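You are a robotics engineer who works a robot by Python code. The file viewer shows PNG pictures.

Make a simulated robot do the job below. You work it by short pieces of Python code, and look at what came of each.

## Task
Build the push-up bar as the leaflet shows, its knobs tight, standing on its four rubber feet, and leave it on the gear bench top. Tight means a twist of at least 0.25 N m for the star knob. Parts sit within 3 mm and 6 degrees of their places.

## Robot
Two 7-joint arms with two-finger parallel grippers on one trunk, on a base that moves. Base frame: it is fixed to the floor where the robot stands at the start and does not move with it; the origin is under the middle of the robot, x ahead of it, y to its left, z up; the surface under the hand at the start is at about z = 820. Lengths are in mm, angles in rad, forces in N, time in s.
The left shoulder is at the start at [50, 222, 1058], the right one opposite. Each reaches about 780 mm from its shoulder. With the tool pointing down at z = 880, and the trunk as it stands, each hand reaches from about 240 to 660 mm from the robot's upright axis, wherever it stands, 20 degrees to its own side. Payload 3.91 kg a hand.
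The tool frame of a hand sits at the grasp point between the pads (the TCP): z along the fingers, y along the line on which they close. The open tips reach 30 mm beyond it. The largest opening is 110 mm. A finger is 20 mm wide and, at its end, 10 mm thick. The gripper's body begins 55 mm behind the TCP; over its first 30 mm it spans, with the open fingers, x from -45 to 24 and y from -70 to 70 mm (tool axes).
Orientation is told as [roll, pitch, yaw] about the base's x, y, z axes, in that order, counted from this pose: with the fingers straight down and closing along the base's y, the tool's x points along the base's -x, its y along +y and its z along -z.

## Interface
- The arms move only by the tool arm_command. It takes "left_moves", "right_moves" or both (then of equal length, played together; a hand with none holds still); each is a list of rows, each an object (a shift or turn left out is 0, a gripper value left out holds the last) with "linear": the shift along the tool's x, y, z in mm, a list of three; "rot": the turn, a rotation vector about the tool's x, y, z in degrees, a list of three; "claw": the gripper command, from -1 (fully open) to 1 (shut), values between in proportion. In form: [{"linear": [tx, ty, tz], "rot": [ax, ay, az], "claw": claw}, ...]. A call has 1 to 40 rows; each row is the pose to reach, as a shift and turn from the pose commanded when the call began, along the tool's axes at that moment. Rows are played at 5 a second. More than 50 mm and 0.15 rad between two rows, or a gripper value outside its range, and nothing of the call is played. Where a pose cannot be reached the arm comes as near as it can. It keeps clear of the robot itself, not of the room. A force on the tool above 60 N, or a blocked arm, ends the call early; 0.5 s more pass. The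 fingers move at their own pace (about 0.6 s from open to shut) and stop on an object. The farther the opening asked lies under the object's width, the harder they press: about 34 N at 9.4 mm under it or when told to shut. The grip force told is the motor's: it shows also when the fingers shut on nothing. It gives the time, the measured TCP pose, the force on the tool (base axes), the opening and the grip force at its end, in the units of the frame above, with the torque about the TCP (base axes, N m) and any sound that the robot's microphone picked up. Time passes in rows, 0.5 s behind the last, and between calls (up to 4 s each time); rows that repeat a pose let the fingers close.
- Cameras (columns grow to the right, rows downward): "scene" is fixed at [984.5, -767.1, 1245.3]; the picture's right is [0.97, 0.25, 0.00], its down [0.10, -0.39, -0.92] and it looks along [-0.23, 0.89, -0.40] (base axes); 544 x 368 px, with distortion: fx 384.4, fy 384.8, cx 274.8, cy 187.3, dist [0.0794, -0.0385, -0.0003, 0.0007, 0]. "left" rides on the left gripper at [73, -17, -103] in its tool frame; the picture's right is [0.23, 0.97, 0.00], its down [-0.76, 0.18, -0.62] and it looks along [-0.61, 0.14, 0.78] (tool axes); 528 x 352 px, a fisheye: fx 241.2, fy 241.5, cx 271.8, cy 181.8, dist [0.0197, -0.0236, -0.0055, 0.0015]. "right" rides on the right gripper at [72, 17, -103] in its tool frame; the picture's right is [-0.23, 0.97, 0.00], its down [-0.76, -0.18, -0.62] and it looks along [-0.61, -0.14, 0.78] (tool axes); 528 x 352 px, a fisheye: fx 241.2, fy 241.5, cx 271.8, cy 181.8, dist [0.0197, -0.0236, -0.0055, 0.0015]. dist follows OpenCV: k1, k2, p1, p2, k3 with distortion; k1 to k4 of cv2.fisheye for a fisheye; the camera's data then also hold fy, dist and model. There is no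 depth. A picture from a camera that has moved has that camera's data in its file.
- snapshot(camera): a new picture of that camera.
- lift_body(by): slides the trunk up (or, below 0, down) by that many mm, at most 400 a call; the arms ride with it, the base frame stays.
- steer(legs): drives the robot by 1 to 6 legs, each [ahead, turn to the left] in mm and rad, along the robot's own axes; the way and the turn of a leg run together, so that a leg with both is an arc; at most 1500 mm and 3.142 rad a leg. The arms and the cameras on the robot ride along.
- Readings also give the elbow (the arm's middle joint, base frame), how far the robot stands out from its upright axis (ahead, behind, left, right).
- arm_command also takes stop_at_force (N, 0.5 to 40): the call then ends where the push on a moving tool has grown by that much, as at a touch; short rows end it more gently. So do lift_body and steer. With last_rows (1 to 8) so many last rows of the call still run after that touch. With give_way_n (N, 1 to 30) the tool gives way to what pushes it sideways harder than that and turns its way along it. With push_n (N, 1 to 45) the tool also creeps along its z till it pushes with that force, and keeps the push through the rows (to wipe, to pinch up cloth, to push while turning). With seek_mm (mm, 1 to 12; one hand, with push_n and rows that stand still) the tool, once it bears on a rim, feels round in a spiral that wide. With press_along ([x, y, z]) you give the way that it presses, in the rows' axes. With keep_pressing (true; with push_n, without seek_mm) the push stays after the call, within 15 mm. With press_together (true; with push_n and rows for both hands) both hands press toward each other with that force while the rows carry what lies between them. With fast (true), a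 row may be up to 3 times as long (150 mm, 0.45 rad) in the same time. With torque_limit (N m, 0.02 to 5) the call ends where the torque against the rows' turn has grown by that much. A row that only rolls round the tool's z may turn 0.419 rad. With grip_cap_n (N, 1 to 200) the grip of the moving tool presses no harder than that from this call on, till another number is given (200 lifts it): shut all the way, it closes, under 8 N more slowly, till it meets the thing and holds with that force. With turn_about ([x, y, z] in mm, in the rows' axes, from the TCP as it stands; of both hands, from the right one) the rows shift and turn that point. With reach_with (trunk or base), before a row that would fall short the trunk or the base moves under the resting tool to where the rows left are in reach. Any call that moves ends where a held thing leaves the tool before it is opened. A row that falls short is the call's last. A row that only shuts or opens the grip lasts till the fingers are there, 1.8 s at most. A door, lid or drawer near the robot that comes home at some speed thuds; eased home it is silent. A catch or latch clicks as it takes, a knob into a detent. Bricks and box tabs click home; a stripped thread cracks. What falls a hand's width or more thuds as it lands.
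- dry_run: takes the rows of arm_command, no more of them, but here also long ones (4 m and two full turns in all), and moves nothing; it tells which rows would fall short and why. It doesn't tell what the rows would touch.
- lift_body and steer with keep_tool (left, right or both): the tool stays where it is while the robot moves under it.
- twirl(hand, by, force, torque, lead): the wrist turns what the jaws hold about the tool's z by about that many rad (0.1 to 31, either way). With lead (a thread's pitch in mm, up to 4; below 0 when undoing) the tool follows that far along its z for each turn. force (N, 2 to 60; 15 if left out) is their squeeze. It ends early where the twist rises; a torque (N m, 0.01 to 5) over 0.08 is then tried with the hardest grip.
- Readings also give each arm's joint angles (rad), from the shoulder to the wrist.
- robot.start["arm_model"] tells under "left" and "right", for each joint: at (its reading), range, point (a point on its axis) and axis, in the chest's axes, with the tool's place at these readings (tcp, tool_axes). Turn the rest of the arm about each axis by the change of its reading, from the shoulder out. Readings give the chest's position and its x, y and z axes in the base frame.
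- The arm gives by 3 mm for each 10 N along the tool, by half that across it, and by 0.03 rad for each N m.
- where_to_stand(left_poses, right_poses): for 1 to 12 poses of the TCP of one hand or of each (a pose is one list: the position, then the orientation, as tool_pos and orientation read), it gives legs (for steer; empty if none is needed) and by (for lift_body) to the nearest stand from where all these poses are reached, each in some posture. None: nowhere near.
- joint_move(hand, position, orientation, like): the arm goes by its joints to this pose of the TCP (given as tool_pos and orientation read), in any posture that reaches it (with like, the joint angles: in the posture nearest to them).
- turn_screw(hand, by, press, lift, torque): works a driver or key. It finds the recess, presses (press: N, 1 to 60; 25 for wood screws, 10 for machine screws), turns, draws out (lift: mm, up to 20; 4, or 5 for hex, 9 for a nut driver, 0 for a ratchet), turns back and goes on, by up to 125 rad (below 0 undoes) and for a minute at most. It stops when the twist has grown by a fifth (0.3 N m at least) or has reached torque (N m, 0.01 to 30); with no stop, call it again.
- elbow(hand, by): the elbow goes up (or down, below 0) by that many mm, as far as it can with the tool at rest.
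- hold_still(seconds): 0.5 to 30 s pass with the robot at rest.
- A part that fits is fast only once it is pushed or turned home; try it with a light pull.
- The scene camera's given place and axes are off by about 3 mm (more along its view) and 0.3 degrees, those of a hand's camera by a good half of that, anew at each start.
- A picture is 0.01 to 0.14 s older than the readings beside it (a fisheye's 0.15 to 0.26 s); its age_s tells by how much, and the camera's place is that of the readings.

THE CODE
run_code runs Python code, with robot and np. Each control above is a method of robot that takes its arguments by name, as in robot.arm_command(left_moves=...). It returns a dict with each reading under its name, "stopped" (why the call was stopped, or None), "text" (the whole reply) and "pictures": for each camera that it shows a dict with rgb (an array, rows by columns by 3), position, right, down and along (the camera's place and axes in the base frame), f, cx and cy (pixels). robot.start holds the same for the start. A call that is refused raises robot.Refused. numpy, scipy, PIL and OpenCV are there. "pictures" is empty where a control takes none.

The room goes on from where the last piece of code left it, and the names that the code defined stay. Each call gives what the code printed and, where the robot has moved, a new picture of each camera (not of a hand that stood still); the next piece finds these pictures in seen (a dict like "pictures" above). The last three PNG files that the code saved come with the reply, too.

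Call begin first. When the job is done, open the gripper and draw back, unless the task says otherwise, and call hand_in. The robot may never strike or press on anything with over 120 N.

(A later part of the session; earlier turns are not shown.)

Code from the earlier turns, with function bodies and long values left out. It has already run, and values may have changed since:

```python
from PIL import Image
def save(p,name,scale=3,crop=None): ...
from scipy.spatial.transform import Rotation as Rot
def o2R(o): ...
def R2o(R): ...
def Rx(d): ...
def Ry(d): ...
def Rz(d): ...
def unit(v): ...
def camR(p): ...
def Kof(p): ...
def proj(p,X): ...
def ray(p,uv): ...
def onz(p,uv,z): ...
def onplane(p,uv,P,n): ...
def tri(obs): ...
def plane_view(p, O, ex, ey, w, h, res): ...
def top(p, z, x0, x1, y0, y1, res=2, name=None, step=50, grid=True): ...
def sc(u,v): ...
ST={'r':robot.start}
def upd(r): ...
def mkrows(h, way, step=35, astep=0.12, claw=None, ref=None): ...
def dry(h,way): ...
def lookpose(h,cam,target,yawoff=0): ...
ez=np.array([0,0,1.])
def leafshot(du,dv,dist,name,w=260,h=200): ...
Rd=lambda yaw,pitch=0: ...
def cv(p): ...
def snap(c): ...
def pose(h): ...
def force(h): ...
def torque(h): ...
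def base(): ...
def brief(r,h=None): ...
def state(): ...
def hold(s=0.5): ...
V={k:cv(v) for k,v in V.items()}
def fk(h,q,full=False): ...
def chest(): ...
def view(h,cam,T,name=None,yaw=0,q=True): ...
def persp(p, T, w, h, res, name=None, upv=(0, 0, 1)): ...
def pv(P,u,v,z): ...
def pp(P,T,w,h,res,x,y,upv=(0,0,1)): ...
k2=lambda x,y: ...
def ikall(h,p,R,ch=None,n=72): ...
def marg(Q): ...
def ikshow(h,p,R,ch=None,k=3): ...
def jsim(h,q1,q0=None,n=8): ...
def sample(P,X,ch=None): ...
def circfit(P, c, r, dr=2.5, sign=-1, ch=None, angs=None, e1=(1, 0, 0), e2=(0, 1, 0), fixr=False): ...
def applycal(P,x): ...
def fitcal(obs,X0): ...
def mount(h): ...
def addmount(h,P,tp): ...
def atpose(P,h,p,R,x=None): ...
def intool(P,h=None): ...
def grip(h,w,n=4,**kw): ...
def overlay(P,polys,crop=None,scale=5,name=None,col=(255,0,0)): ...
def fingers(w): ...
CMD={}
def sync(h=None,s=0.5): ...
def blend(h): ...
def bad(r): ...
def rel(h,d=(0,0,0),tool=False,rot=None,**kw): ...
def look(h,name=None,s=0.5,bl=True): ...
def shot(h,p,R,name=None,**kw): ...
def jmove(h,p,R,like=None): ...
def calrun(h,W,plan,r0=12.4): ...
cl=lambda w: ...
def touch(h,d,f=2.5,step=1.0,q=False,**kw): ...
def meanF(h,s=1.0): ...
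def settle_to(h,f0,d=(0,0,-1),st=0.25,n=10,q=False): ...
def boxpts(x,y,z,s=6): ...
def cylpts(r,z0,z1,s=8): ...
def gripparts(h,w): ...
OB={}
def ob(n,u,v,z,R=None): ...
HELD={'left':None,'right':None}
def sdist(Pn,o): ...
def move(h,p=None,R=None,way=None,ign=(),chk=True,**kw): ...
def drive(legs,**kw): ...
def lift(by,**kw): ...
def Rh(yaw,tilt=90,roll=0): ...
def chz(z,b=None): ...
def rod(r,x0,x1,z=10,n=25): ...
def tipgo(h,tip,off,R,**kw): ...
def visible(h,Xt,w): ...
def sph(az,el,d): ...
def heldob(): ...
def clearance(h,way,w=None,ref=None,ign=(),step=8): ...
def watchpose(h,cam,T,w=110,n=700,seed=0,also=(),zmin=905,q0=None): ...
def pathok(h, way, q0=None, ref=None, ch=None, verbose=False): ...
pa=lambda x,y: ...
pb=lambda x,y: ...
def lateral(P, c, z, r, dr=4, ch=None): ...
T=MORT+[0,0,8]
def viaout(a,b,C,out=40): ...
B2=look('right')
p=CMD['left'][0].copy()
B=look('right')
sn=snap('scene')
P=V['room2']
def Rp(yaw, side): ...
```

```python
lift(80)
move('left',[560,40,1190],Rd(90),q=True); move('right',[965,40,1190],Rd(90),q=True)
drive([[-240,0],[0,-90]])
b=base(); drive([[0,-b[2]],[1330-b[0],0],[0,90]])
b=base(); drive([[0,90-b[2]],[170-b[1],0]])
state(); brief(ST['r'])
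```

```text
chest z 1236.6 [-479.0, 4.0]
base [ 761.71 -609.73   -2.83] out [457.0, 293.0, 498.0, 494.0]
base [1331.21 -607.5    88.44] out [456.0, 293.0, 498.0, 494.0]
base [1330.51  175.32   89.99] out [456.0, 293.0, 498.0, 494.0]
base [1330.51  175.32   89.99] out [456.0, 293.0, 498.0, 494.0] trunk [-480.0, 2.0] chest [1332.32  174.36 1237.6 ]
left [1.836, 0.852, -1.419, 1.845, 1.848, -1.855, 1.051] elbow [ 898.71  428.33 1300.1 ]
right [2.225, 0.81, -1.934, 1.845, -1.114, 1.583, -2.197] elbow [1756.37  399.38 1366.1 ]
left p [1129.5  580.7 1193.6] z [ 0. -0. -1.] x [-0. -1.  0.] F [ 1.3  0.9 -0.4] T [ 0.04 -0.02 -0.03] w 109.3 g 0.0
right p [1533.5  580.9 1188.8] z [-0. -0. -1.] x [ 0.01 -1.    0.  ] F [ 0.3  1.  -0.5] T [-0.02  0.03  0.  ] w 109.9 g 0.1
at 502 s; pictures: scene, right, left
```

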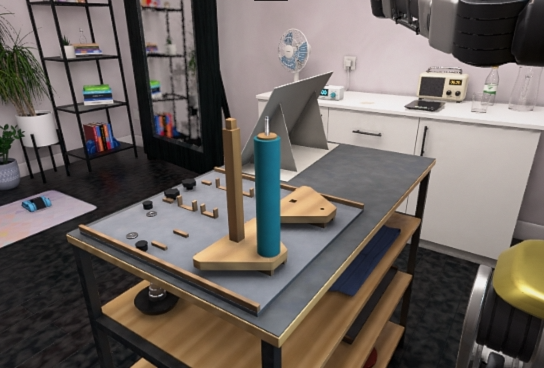

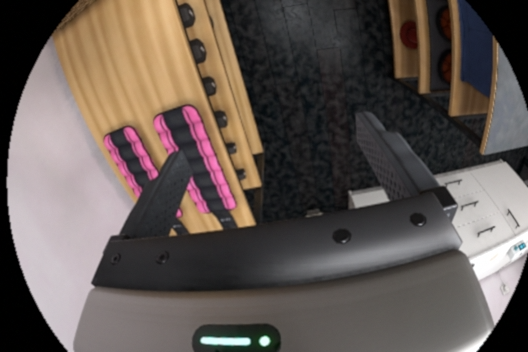

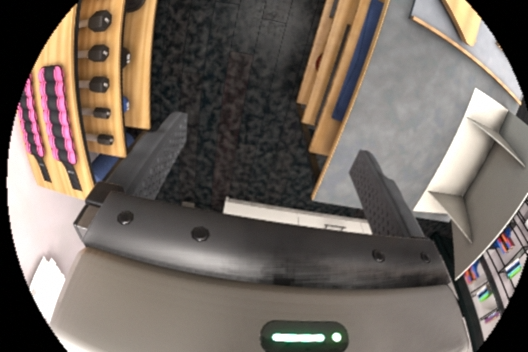

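```python
drive([[0,90]]); b=base(); b[2]%=360
drive([[0,180-b[2]],[b[0]-1275,0]])
move('left',[950,-80,1180],Rd(180),q=True)
move('right',[860,350,1150],Rd(180),q=True)
lift(-70)
P=shot('right',[800,296,990],Rd(180),'L1')
top(P,862,700,960,180,420,4.5,'a.png',step=20); state()
print(circfit(P,[838.5,296,862],4.5,3.5,+1))
```

```text
base [1328.57  172.65  179.49] out [457.0, 293.0, 498.0, 495.0]
base [1279.09  174.75  180.17] out [457.0, 293.0, 498.0, 495.0]
chest z 1169.0 [-410.0, 72.0]
base [1279.09  174.75  180.17] out [525.0, 293.0, 549.0, 419.0] trunk [-410.0, 72.0] chest [1278.85  173.61 1169.  ]
left [1.909, 1.155, -1.457, 2.175, 1.929, -1.834, 1.077] elbow [1097.46 -314.75 1216.8 ]
right [1.89, 0.499, -1.988, 1.588, -1.285, 1.314, -2.15] elbow [ 970.52  519.58 1248.2 ]
(array([838.09, 294.85, 862.  ]), np.float64(4.404486207109718), np.float64(0.050953468277171954))
at 515 s; pictures: scene, right, left, a.png
```

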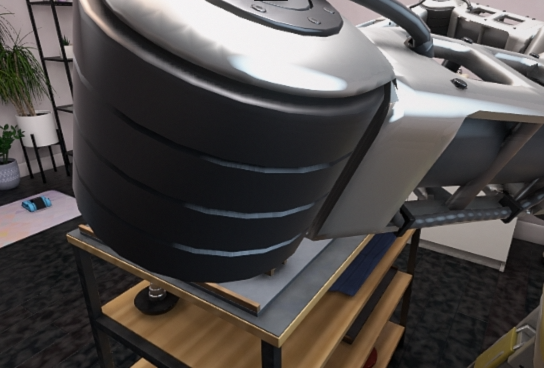

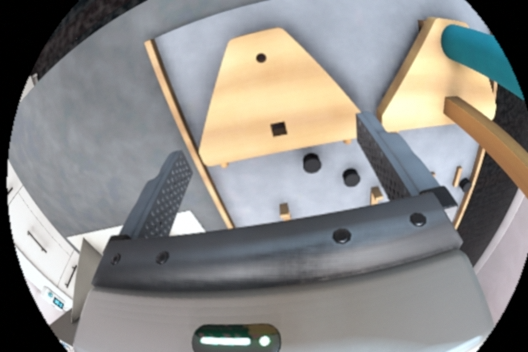

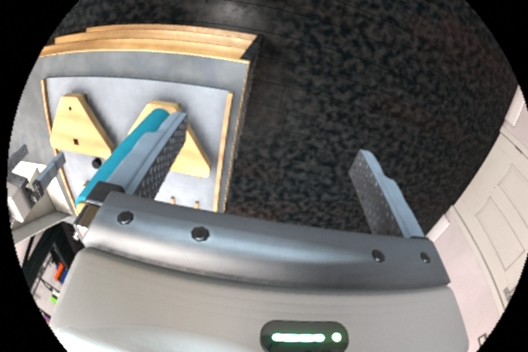

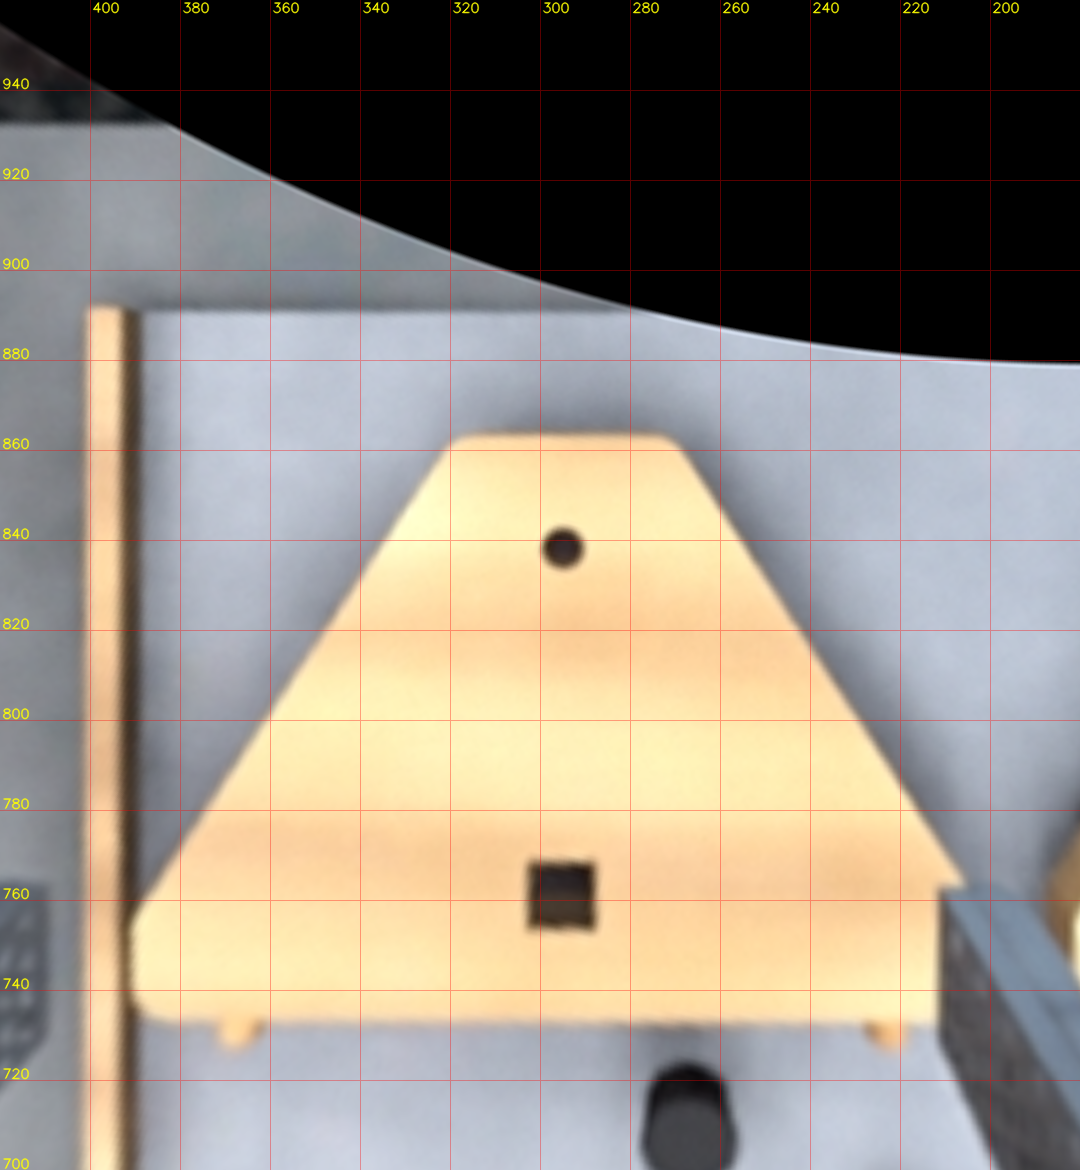

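```python
ob('mat',(413,894),(-33,409),(820,829));ob('railR',(413,894),(-33,-22),(829,841)); ob('railL',(413,894),(398,408),(829,841))
P=shot('right',[925,300,915],Rd(180,-25),'L2')
persp(P,[860,295,845],130,80,10,'a.png')
Image.fromarray(np.hstack([top(P,z,820,900,250,340,8,step=10) for z in (829,844)])).save('b.png')
```

```text
at 516 s; pictures: scene, right, a.png, b.png
```

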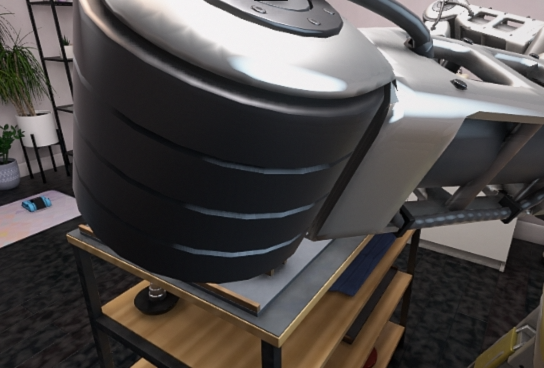

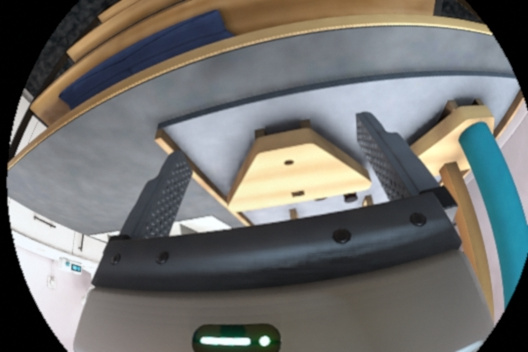

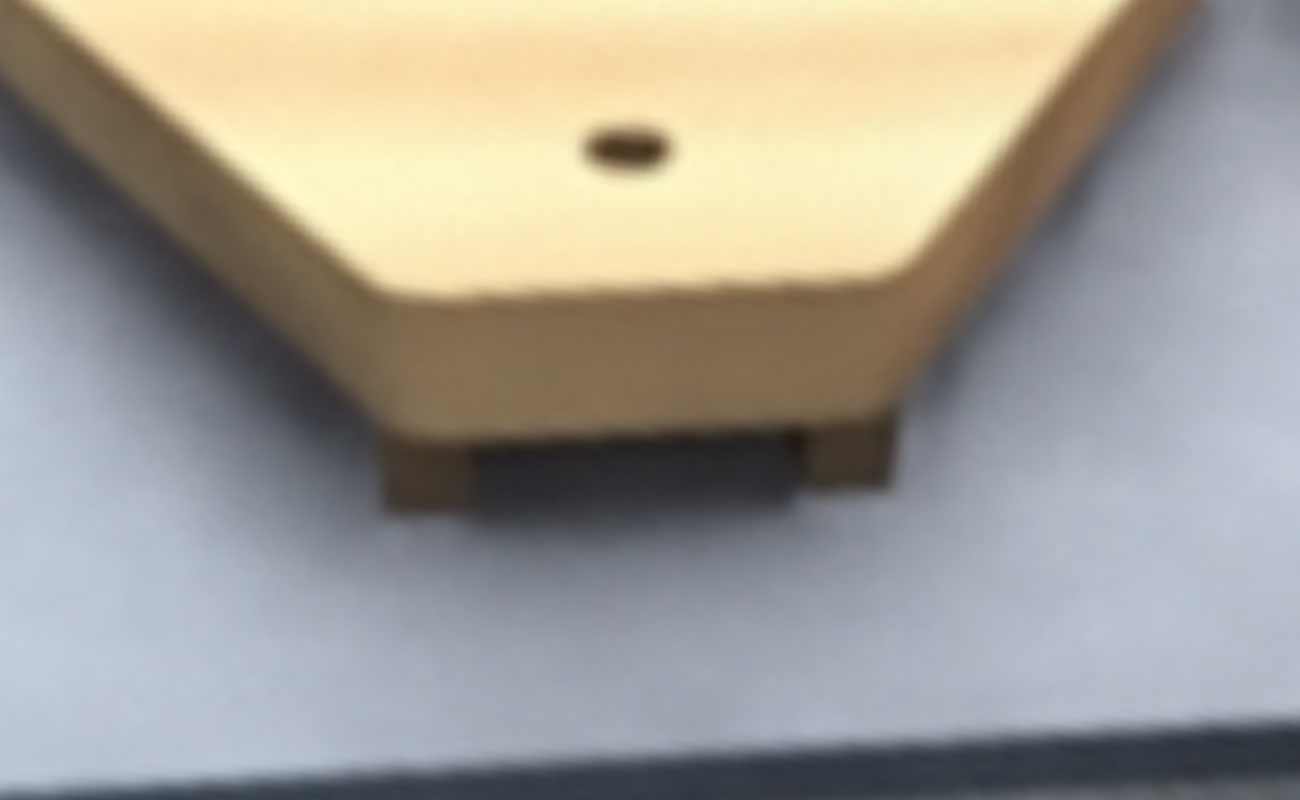

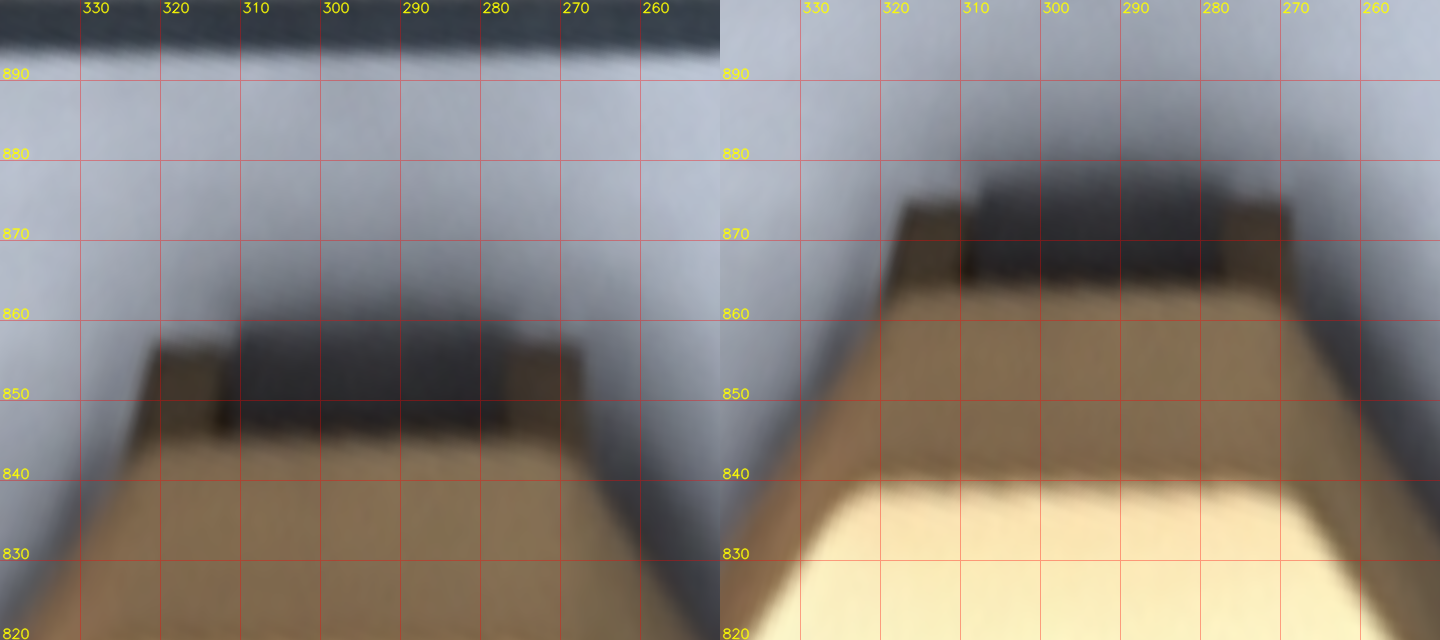

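```python
for n_,v in (('rib276',272),('rib316',317),('rib66',63),('rib106',108)): ob(n_,(728,857),(v-4.5,v+4.5),(829,844))
way=[([800,295,940],Rd(180)),([717,295,930],None)]
pathok('right',way); move('right',way=way,claw=cl(64),q=True); hold(0.5); blend('right')
move('right',[717,295,878],step=10,ign=['plateL'],stop_at_force=4)
move('right',[722.5+61,295,878],step=4,ign=['plateL'],stop_at_force=8)
move('right',way=[([775,295,878],None),([775,295,930],None),([860,296,960],None)],ign=['plateL'],q=True)
P=look('right','L3')
top(P,862,770,960,180,420,5,'a.png',step=10)
print(circfit(P,[899,295,862],4.5,3.5,+1))
```

```text
path ok: margin 0.24, lowest elbow 1189, end q [ 1.67  0.3  -1.95  1.07 -1.31  1.31 -2.42]
  near {'finger:footC': 6.1, 'finger:rib276': 6.4, 'finger:rib316': 7.1}
right p [716.3 295.3 876.3] z [ 0.  0. -1.] x [ 1. -0.  0.] F [-0.5  0.2 -0.1] T [ 0.   -0.03 -0.01] w 63.9 g 0.1
  near {'finger:rib276': 6.3, 'finger:rib316': 7.1}
right p [784.  293.2 877.1] z [-0. -0. -1.] x [ 1. -0.  0.] F [-0.5 -0.3 -0.5] T [-0.01  0.02  0.  ] w 63.9 g 0.2
(array([900.07, 294.07, 862.  ]), np.float64(4.444417862055138), np.float64(0.04670706229394028))
at 527 s; pictures: scene, right, a.png
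```

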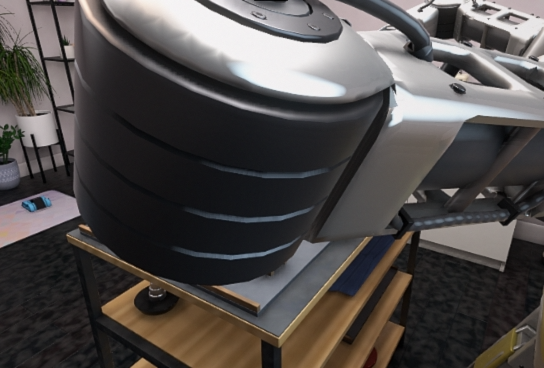

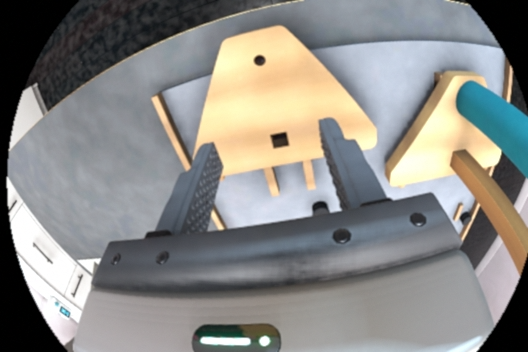

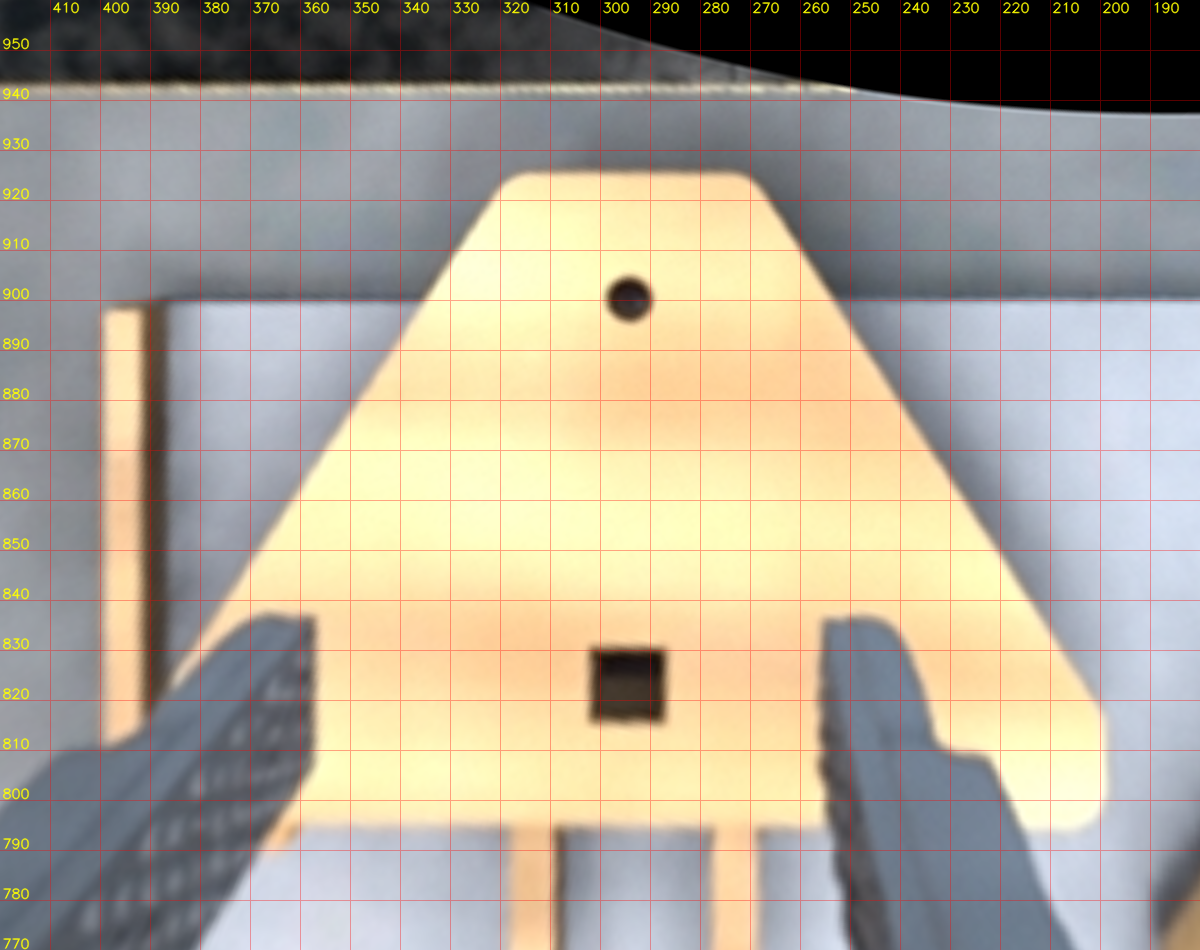

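```python
ob('plateL',(785,926),(198,391),(844,862))
move('right',[860,331,990],Rd(180),q=True)
drive([[-110,0]])
Rg=Rp(180,-1)
way=[([975,331,960],Rot.from_matrix([Rd(180),Rg]).mean().as_matrix()),([975,331,900],Rg),([975,331,853.5],Rg)]
pathok('right',way,verbose=True); print(clearance('right',way)); state()
```

```text
base [1387.89  177.    179.94] out [464.0, 293.0, 549.0, 462.0]
   [975. 331. 960.] [ 2.03  0.32 -2.36  2.28 -2.23  1.46 -1.71] [1075.  477. 1284.]
path: jump at [975. 331. 924.] [ 1.77  0.19 -2.56  2.27 -2.77  1.84 -1.75] [-0.38 -0.2  -0.32  2.25 -0.83 -0.7  -0.85]
{'finger:bench': 1.5}
base [1387.89  177.    179.94] out [464.0, 293.0, 549.0, 462.0] trunk [-412.0, 70.0] chest [1388.46  174.12 1170.  ]
left [1.908, 1.157, -1.457, 2.175, 1.929, -1.833, 1.077] elbow [1210.58 -311.55 1217.7 ]
right [2.019, 0.665, -2.098, 1.895, -1.3, 1.248, -2.044] elbow [1110.22  565.99 1266.2 ]
at 530 s; pictures: scene, right, left
```

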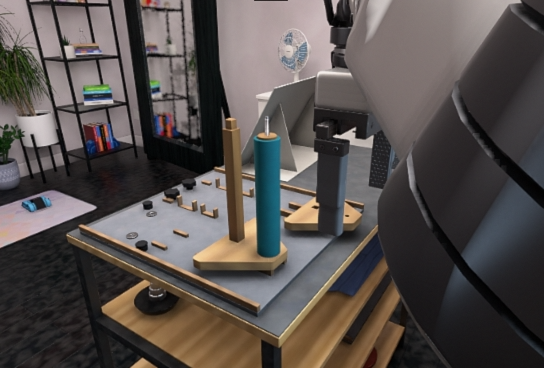

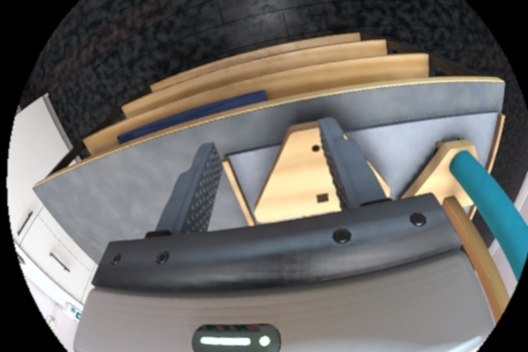

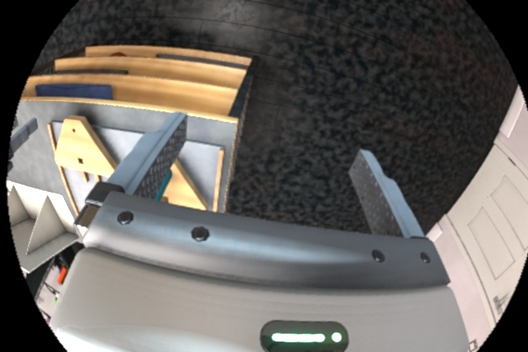

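```python
def jclear(h,q1,n=14,w=None):
    q0=np.array(ST['r'][h+'_joint angles']); c,C=chest(); way=[]; ez_=[]
    for t in np.linspace(0,1,n+1)[1:]:
        p,R,pts,_=fk(h,q0+(np.array(q1)-q0)*t,True); way.append((c+C@p,C@R)); ez_.append(c+C@pts[3])
    Pn=np.array([w_[0] for w_ in way]); E=np.array(ez_)
    print('tcp box',Pn.min(0).round(),Pn.max(0).round(),'elbow box',E.min(0).round(),E.max(0).round(),clearance(h,way,w))
def pickq(h,p,R,near,ch=None):
    Q,E=ikall(h,p,R,ch); k=(np.linalg.norm(Q-np.array(near),axis=1)).argmin(); print('q',Q[k],'m %.2f'%marg(Q[k]),'elbow',E[k].round()); return Q[k]
qa=pickq('right',[970,340,1000],Rg,[0.8,0.6,-1.4,2.0,-0.8,-1.3,0.2])
jclear('right',qa)
pathok('right',[([975,331,853.5],Rg),([900,331,853.5],None),([900,331,1140],None),([838,123,1140],None),([838,123,1091],None)],q0=qa,ref=(np.array([970,340,1000.]),Rg),verbose=True)
```

```text
q [ 0.74  0.93 -1.49  2.39 -0.78 -1.46  0.05] m 0.12 elbow [1207.  624. 1028.]
tcp box [957. 143. 964.] [1017.  340. 1047.] elbow box [1105.  571. 1028.] [1207.  624. 1246.] {}
   [975. 331. 854.] [ 0.49  0.76 -1.55  1.93 -1.11 -1.37  0.36] [1231.  588.  968.]
   [900. 331. 854.] [ 0.63  0.69 -1.52  1.74 -0.99 -1.24  0.41] [1195.  571.  975.]
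   [ 900.  331. 1140.] [ 1.32  0.89 -1.43  2.37 -0.14 -1.46 -0.07] [1141.  615. 1122.]
   [ 838.  123. 1140.] [ 1.25  0.09 -1.35  1.71 -0.29 -1.55 -0.23] [1054.  405. 1081.]
   [ 838.  123. 1091.] [ 1.15  0.1  -1.39  1.68 -0.4  -1.51 -0.17] [1065.  406. 1050.]
path ok: margin 0.15, lowest elbow 968, end q [ 1.15  0.1  -1.39  1.68 -0.4  -1.51 -0.17]
at 530 s; pictures: none, as the robot has not moved
```

```python
grip('right',30,4)
qa=pickq('right',[975,345,960],Rg,[0.65,0.85,-1.5,2.2,-0.9,-1.4,0.15]); jclear('right',qa)
jmove('right',[975,345,960],Rg,qa)
move('right',[975,331,853.5],step=15); P=look('right')
Pv=plane_view(P,[925,295,850],[0,1,0],[0,0,-1],160,70,8); 
im=overlay(P,[[(925.5,270,862),(925.5,318,862),(925.5,318,844),(925.5,270,844),(925.5,270,862)],[(893.6,200,829),(893.6,398,829)],[(943.4,200,820),(943.4,398,820)]]+[[CMD['right'][0]+CMD['right'][1]@np.array(x_,float) for x_ in f] for f in fingers(30)],(170,40,370,220),6,'a.png')
state()
```

```text
right p [970.  330.2 989.7] z [ 0.  0. -1.] x [ 1.   -0.01  0.  ] F [ 0.9  0.3 -0.4] T [ 0.03 -0.01 -0.01] w 29.9 g 0.0
q [ 0.62  0.93 -1.49  2.3  -0.91 -1.41  0.13] m 0.22 elbow [1224.  623. 1013.]
tcp box [958. 148. 955.] [1011.  345. 1009.] elbow box [1104.  570. 1013.] [1224.  623. 1244.] {}
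right p [975.3 345.3 960. ] z [-1.  0. -0.] x [0. 1. 0.] F [-0.4 -0.7  0.1] T [-0.01  0.05  0.  ] w 29.9 g 0.1
  q [0.567, 0.927, -1.435, 2.297, -0.909, -1.382, 0.11] elbow [1233.  623. 1008.]
  near {'finger:bench': 6.6}
right p [973.5 330.7 853.3] z [-1.  0. -0.] x [0. 1. 0.] F [-0.1 -0.3 -0.3] T [ 0.01 -0.04  0.03] w 29.9 g 0.0
base [1387.89  177.    179.94] out [444.0, 293.0, 549.0, 473.0] trunk [-412.0, 70.0] chest [1388.46  174.12 1170.5 ]
left [1.906, 1.157, -1.459, 2.176, 1.927, -1.833, 1.077] elbow [1210.58 -311.55 1217.7 ]
right [0.457, 0.763, -1.515, 1.929, -1.117, -1.349, 0.34] elbow [1237.51  587.61  966.4 ]
at 538 s; pictures: scene, right, a.png
```

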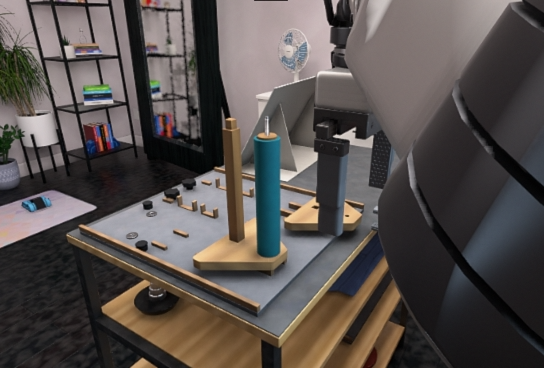

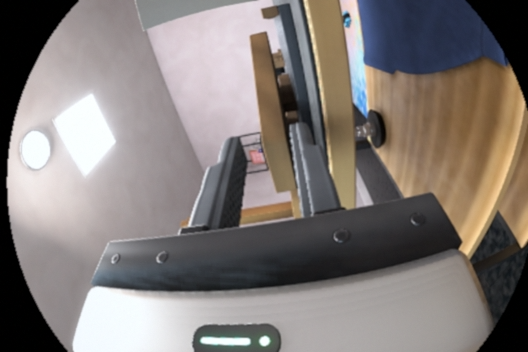

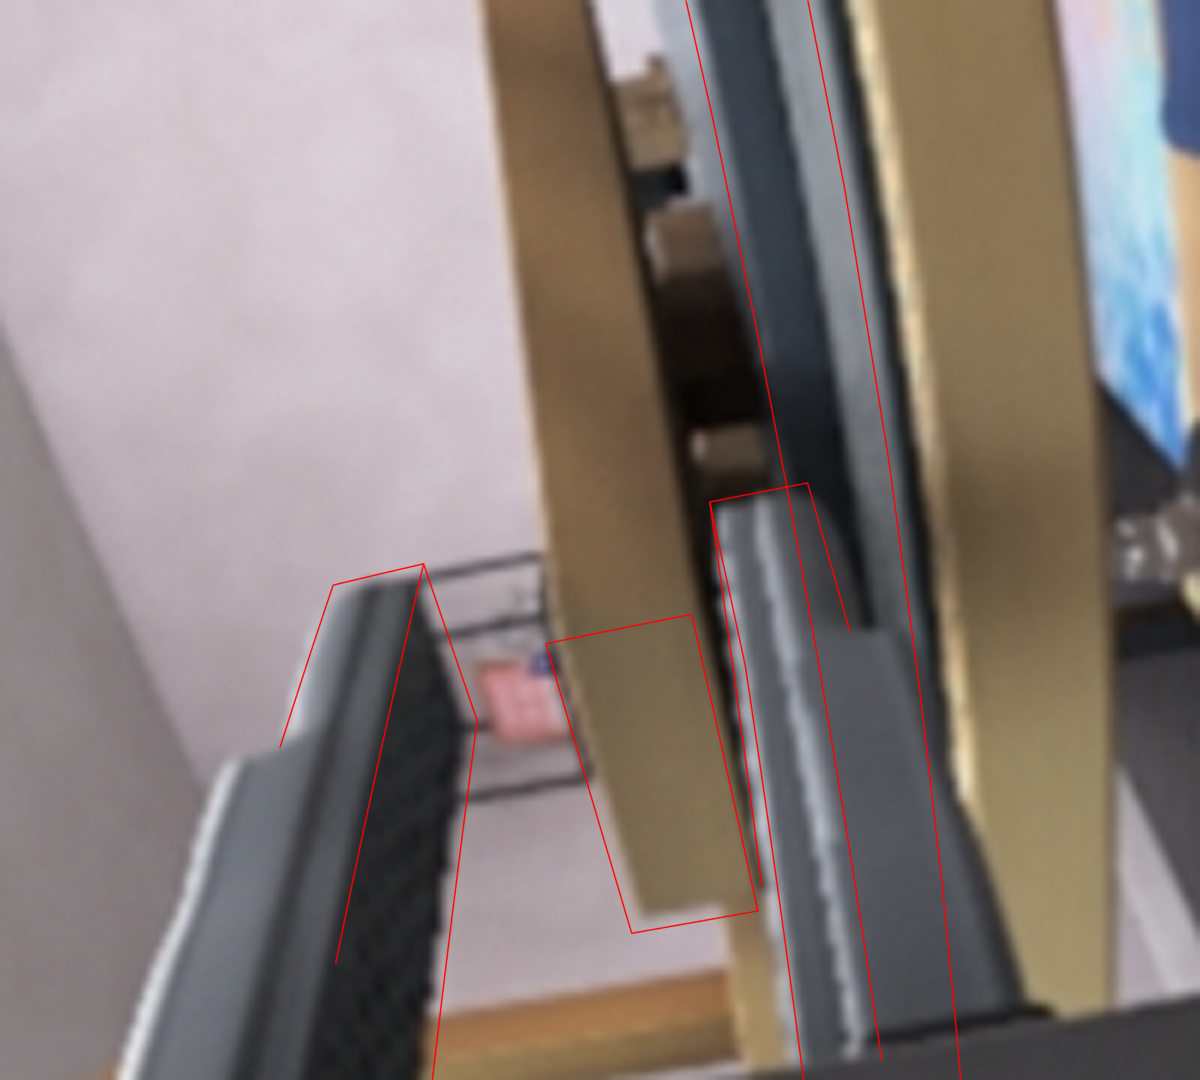

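```python
ob('bench',(383,944),(-45,905),(0,818))
grip('right',24,4)
move('right',[945,331,853.3],step=10,q=True); hold(0.5)
r=move('right',[902,331,853.3],step=3,ign=['plateL','mat'],stop_at_force=2.5)
if not r['stopped']:
    rel('right',[0,0,-0.9],q=True,chk=False)
    grip('right',0,8,grip_cap_n=200)
    rel('right',[0,0,8],step=2,chk=False); print(meanF('right'),torque('right'))
    P=look('right')
```

```text
right p [973.6 330.3 853.5] z [-1.  0.  0.] x [ 0.  1. -0.] F [-0.4 -0.3 -1. ] T [-0.01 -0.01 -0.03] w 24.1 g 0.0
  near {'finger:bench': 5.2}
right p [903.4 330.1 851.8] z [-1.  0.  0.] x [ 0.  1. -0.] F [-0.4 -0.4 -0.3] T [ 0.03 -0.01 -0.02] w 24.1 g 0.1
right p [903.5 331.9 851.7] z [-1.  0.  0.] x [ 0.  1. -0.] F [0.8 0.2 0.2] T [ 0.02  0.01 -0.01] w 17.8 g 33.5
right p [903.  330.3 859.6] z [-1.    0.   -0.01] x [0. 1. 0.] F [ 0.4 -0.4 -2. ] T [ 0.06 -0.06  0.06] w 17.8 g 34.2
[-0.16  0.16 -1.4 ] [ 0.08 -0.1   0.  ]
at 550 s; pictures: scene, right
```

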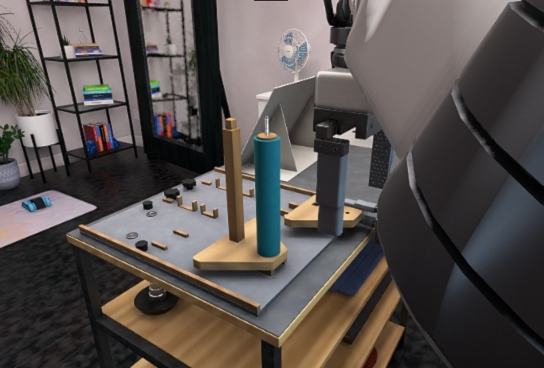

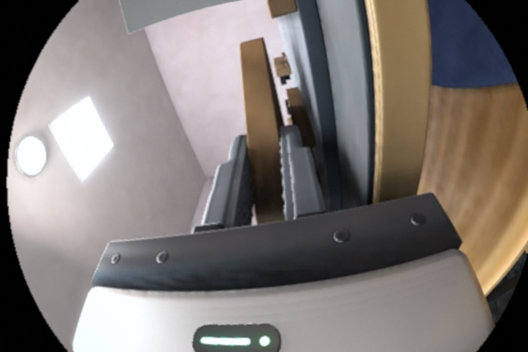

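```python
del OB['plateL']
def platepts():
    out=[(-96,0),(-96,22),(-24,130.5),(24,130.5),(96,22),(96,0),(-96,0)]
    e=np.vstack([np.linspace(out[i],out[i+1],14) for i in range(6)]+[[(73,-10),(-73,-10)]]+[np.c_[np.linspace(-w_,w_,12),np.full(12,h_)] for h_,w_ in ((20,90),(40,80),(60,65),(80,55),(100,40))])
    return e
e=platepts(); HELD['right']=np.vstack([np.c_[e[:,0]-37,np.full(len(e),y),2.5+105.3-e[:,1]] for y in (-9,9)])
move('right',way=[([902,331,900],None),([902,331,1135],None)],step=25)
T=np.array([800,86.5,1105.])
w7=watchpose('left',T+sph(-55,58,215),T,also=[[838,86.5,1112],[761,87,1098]],zmin=1170)
w8=watchpose('left',T+sph(-85,15,250),T,also=[[838,86.5,1112],[761,87,1098]],zmin=1000)
print(CMD['left'][0]); pathok('left',[w7]); print(clearance('left',[w7]))
```

```text
right p [ 904.3  330.1 1136.9] z [-1. -0.  0.] x [-0.  1. -0.] F [ 0.2 -0.2 -1.2] T [ 0.07 -0.09 -0.01] w 17.8 g 33.7
watch left [ 812.   -5. 1172.] z [-0.32  0.59 -0.74] x [0.47 0.78 0.42] q [ 1.73  0.76 -1.35  1.28  1.96 -1.28  1.71] cost 1.31
watch left [ 798.  -68. 1079.] z [-0.25  0.95 -0.17] x [0.18 0.22 0.96] q [ 1.09  0.76 -0.79  0.98  2.39 -1.3   1.54] cost 1.85
[1060.8   -79.26 1109.2 ]
path ok: margin 0.21, lowest elbow 1219, end q [ 1.86  0.77 -1.56  1.28  2.1  -1.19  1.67]
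{}
at 552 s; pictures: scene, right
```

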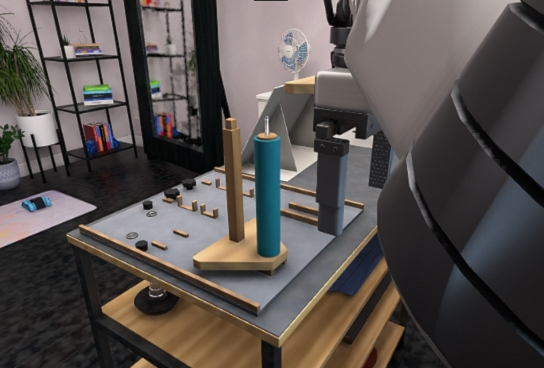

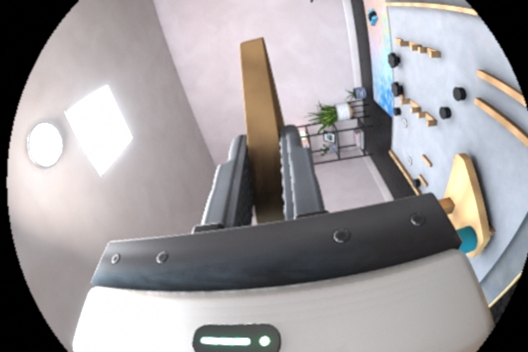

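```python
way=[([950,-110,1130],None),(w8[0]+[30,-30,40],w8[1]),w8]
pathok('left',way); move('left',way=way,q=True); A=look('left')
w7=(w7[0]+[5,-10,25],w7[1])
way=[(w8[0]+[0,-10,80],None),w7]; pathok('left',way); move('left',way=way,q=True); B=look('left')
Image.fromarray(np.vstack([persp(A,T-[0,0,8],130,55,11),np.pad(top(B,1098,735,865,55,120,11,step=10).transpose(1,0,2)[:,::-1],((0,0),(0,0),(0,0)))[:,:1430]])).save('a.png')
```

```text
path ok: margin 0.01, lowest elbow 1126, end q [ 1.34  0.85 -1.34  0.98  2.82 -1.2   1.36]
path ok: margin 0.37, lowest elbow 1101, end q [ 1.73  0.75 -1.24  1.25  1.92 -1.38  1.73]
at 561 s; pictures: scene, left, a.png
```

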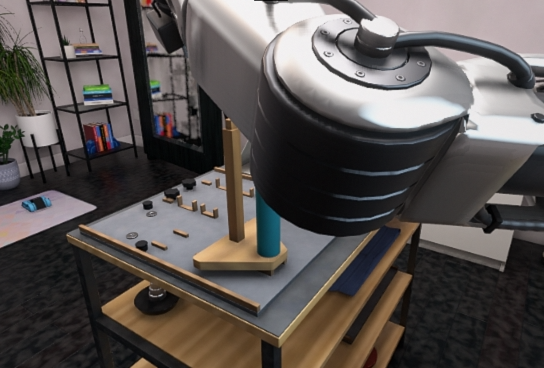

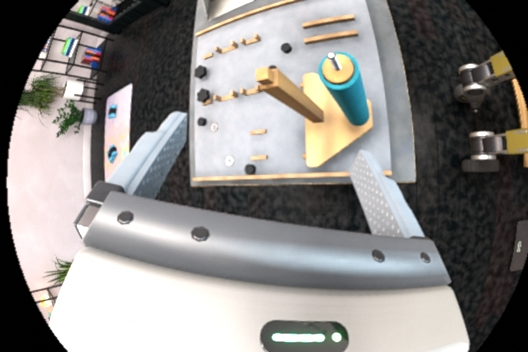

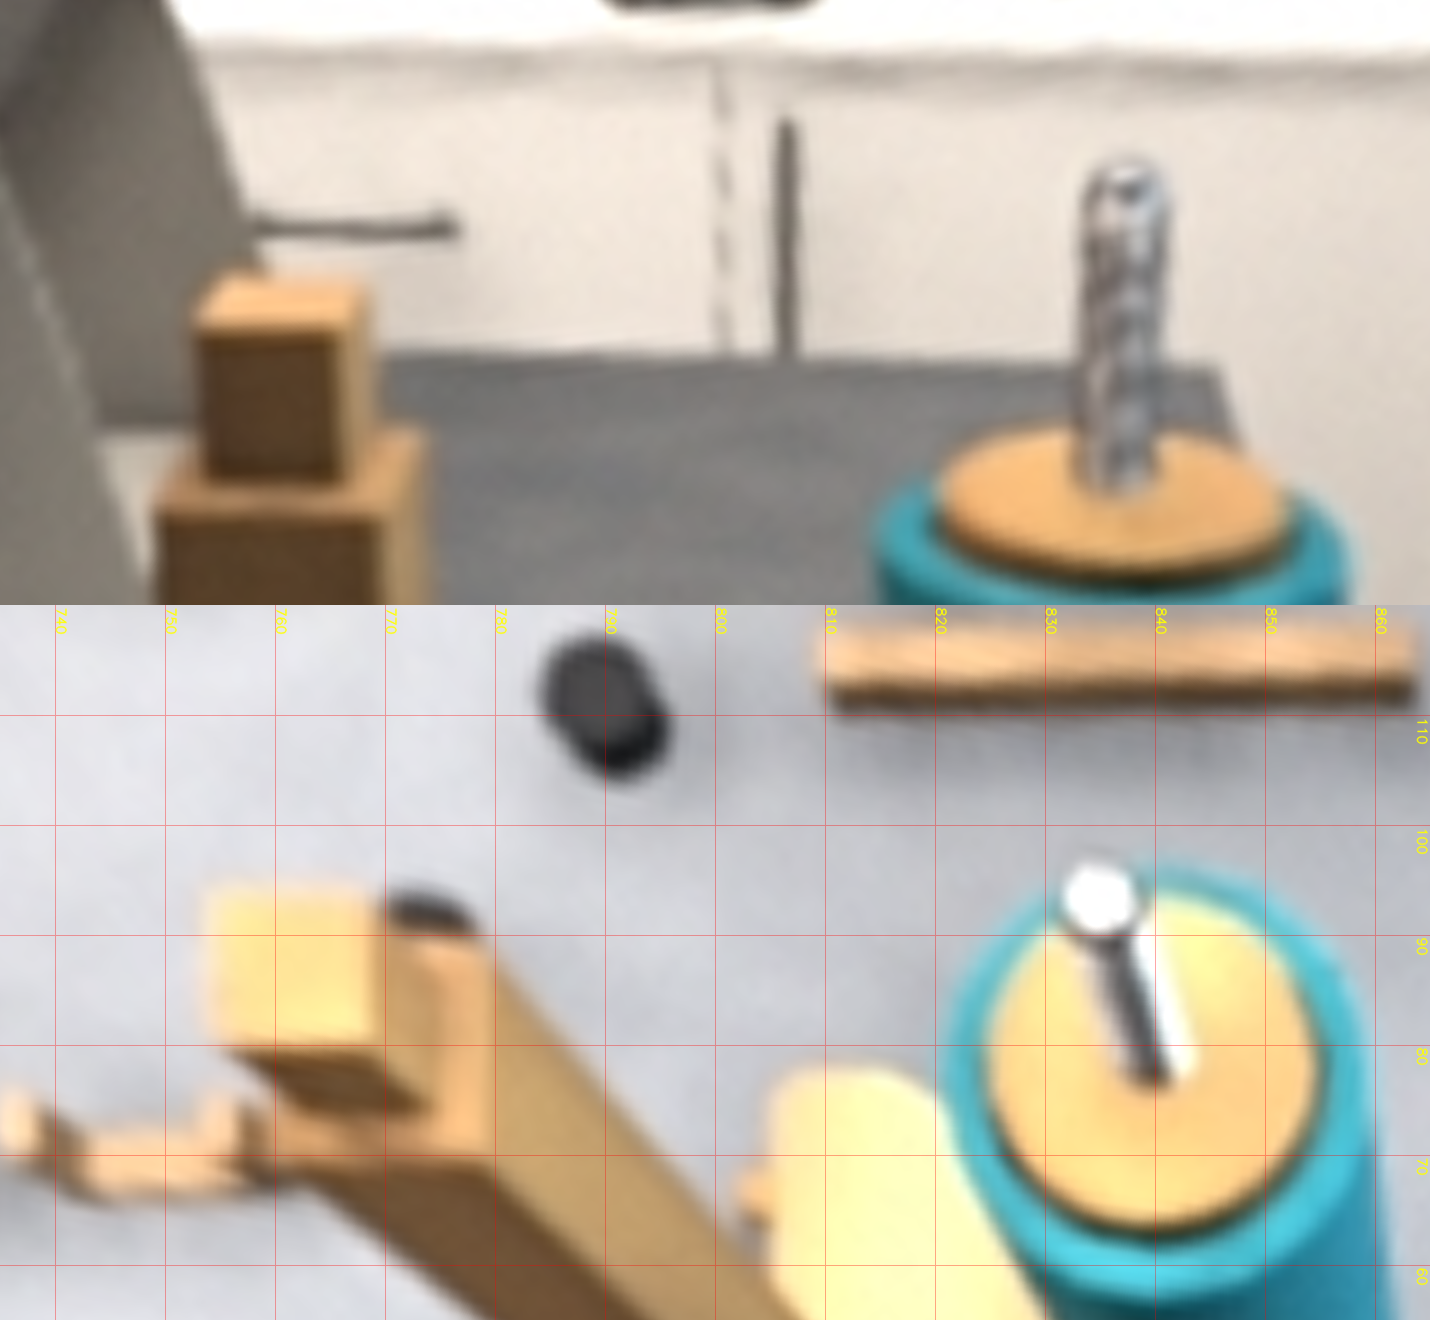

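```python
pa=lambda x,y: pp(A,T-[0,0,8],130,55,11,x,y)
TT=tri([pa(281,303),pv(B,761.4,87.0,1098)]); STUD=tri([pa(1127,170),pv(B,835.0,93.2,1098)]); SH=tri([pa(1115,497),pv(B,839.8,78.6,1098)])
print(TT,STUD,SH,sep='\n')
B0=B
way=[([838+2.5,200,1135],None),([837.5+2.5,86.3+37,1135],None)]
print(clearance('right',way)); move('right',way=way,step=20)
move('right',CMD['right'][0]+[0,0,-8],step=4,chk=False)
hold(0.5); B=atpose(snap('left'),'left',B0['tcp'],B0['Rt'])
zt=CMD['right'][0][2]+9; print(zt)
im=top(B,zt,725,875,30,140,9,step=10); Image.fromarray(im.transpose(1,0,2)[:,::-1]).save('a.png')
```

```text
(array([ 759.71,   88.37, 1095.24]), [array([0.2, 0.1]), array([-0.3,  0. ])])
(array([ 836.77,   87.06, 1109.95]), [array([0.1, 0. ]), array([-0.1, -0. ])])
(array([ 837.07,   87.19, 1078.89]), [array([0.1, 0.1]), array([-0.1, -0. ])])
{}
right p [ 842.6  122.6 1134.5] z [-1.  0. -0.] x [ 0.  1. -0.] F [ 0.2  0.2 -2.7] T [ 0.08 -0.08 -0.03] w 17.8 g 33.5
right p [ 841.4  123.5 1126.8] z [-1.  0.  0.] x [ 0.  1. -0.] F [ 0.8 -0.7 -1.1] T [ 0.08 -0.12  0.01] w 17.8 g 34.2
1136.0
at 565 s; pictures: scene, right, a.png
```

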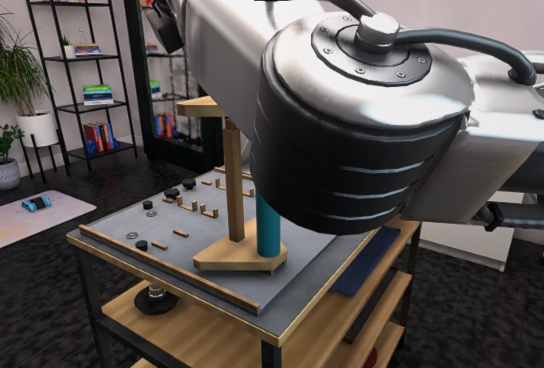

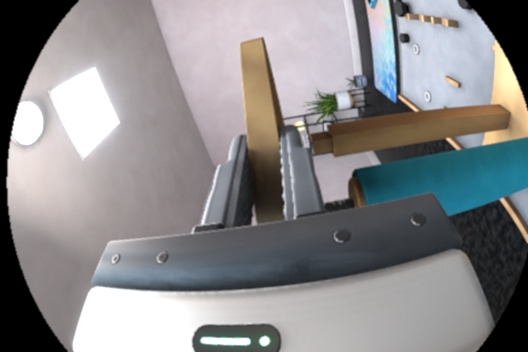

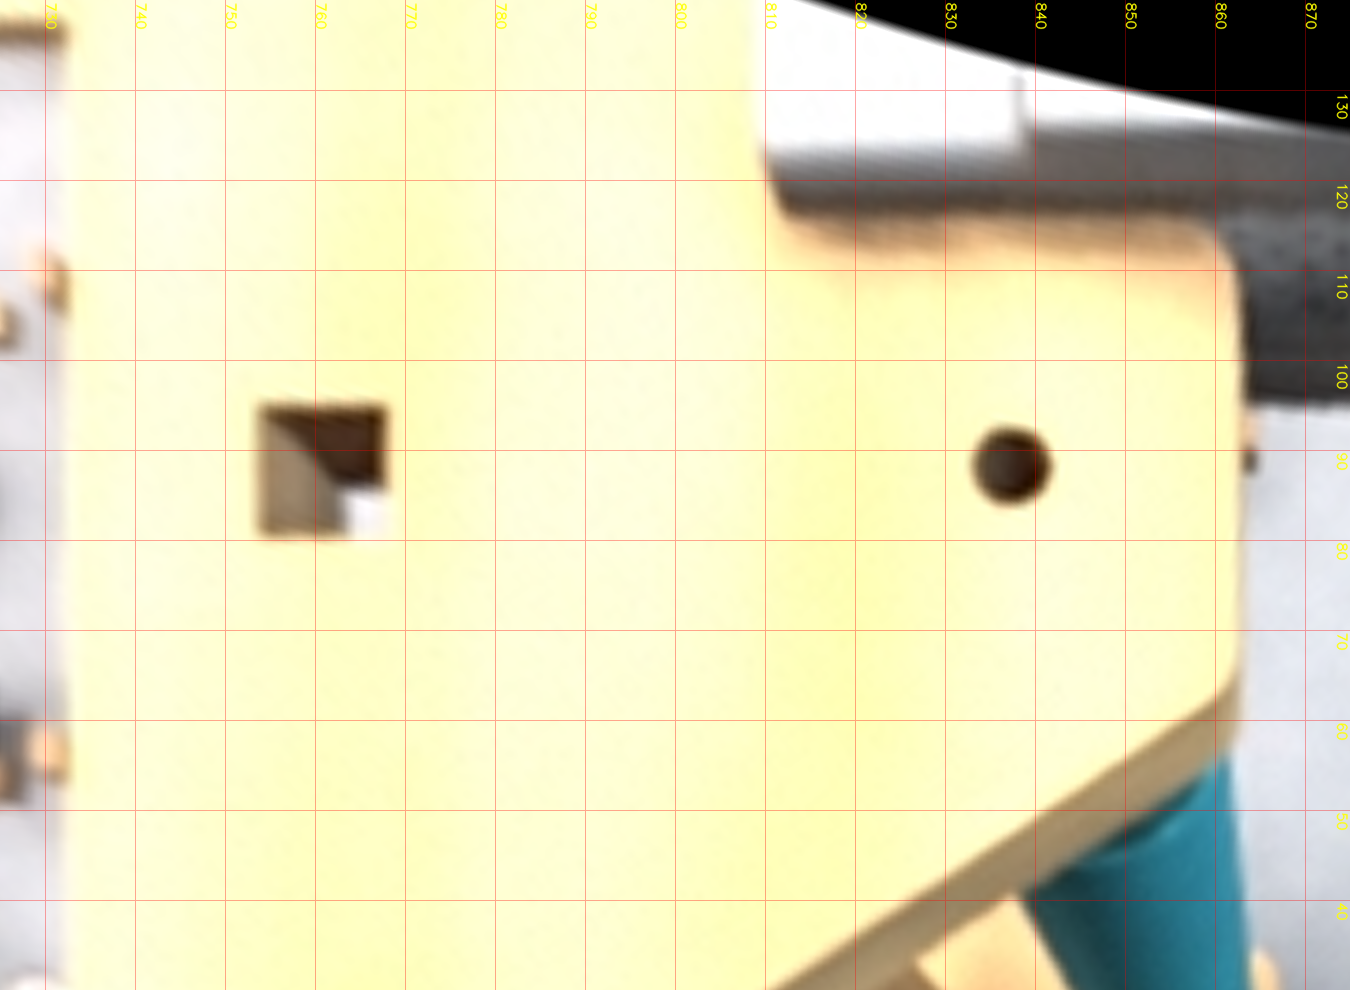

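```python
Bp=B
move('left',way=[(w8[0]+[0,-15,85],None),(w8[0]+[0,0,0],w8[1])],q=True); A2=look('left')
T2=np.array([800,86.5,1115.])
persp(A2,T2,170,80,8.5,'a.png')
```

```text
at 568 s; pictures: scene, left, a.png
```

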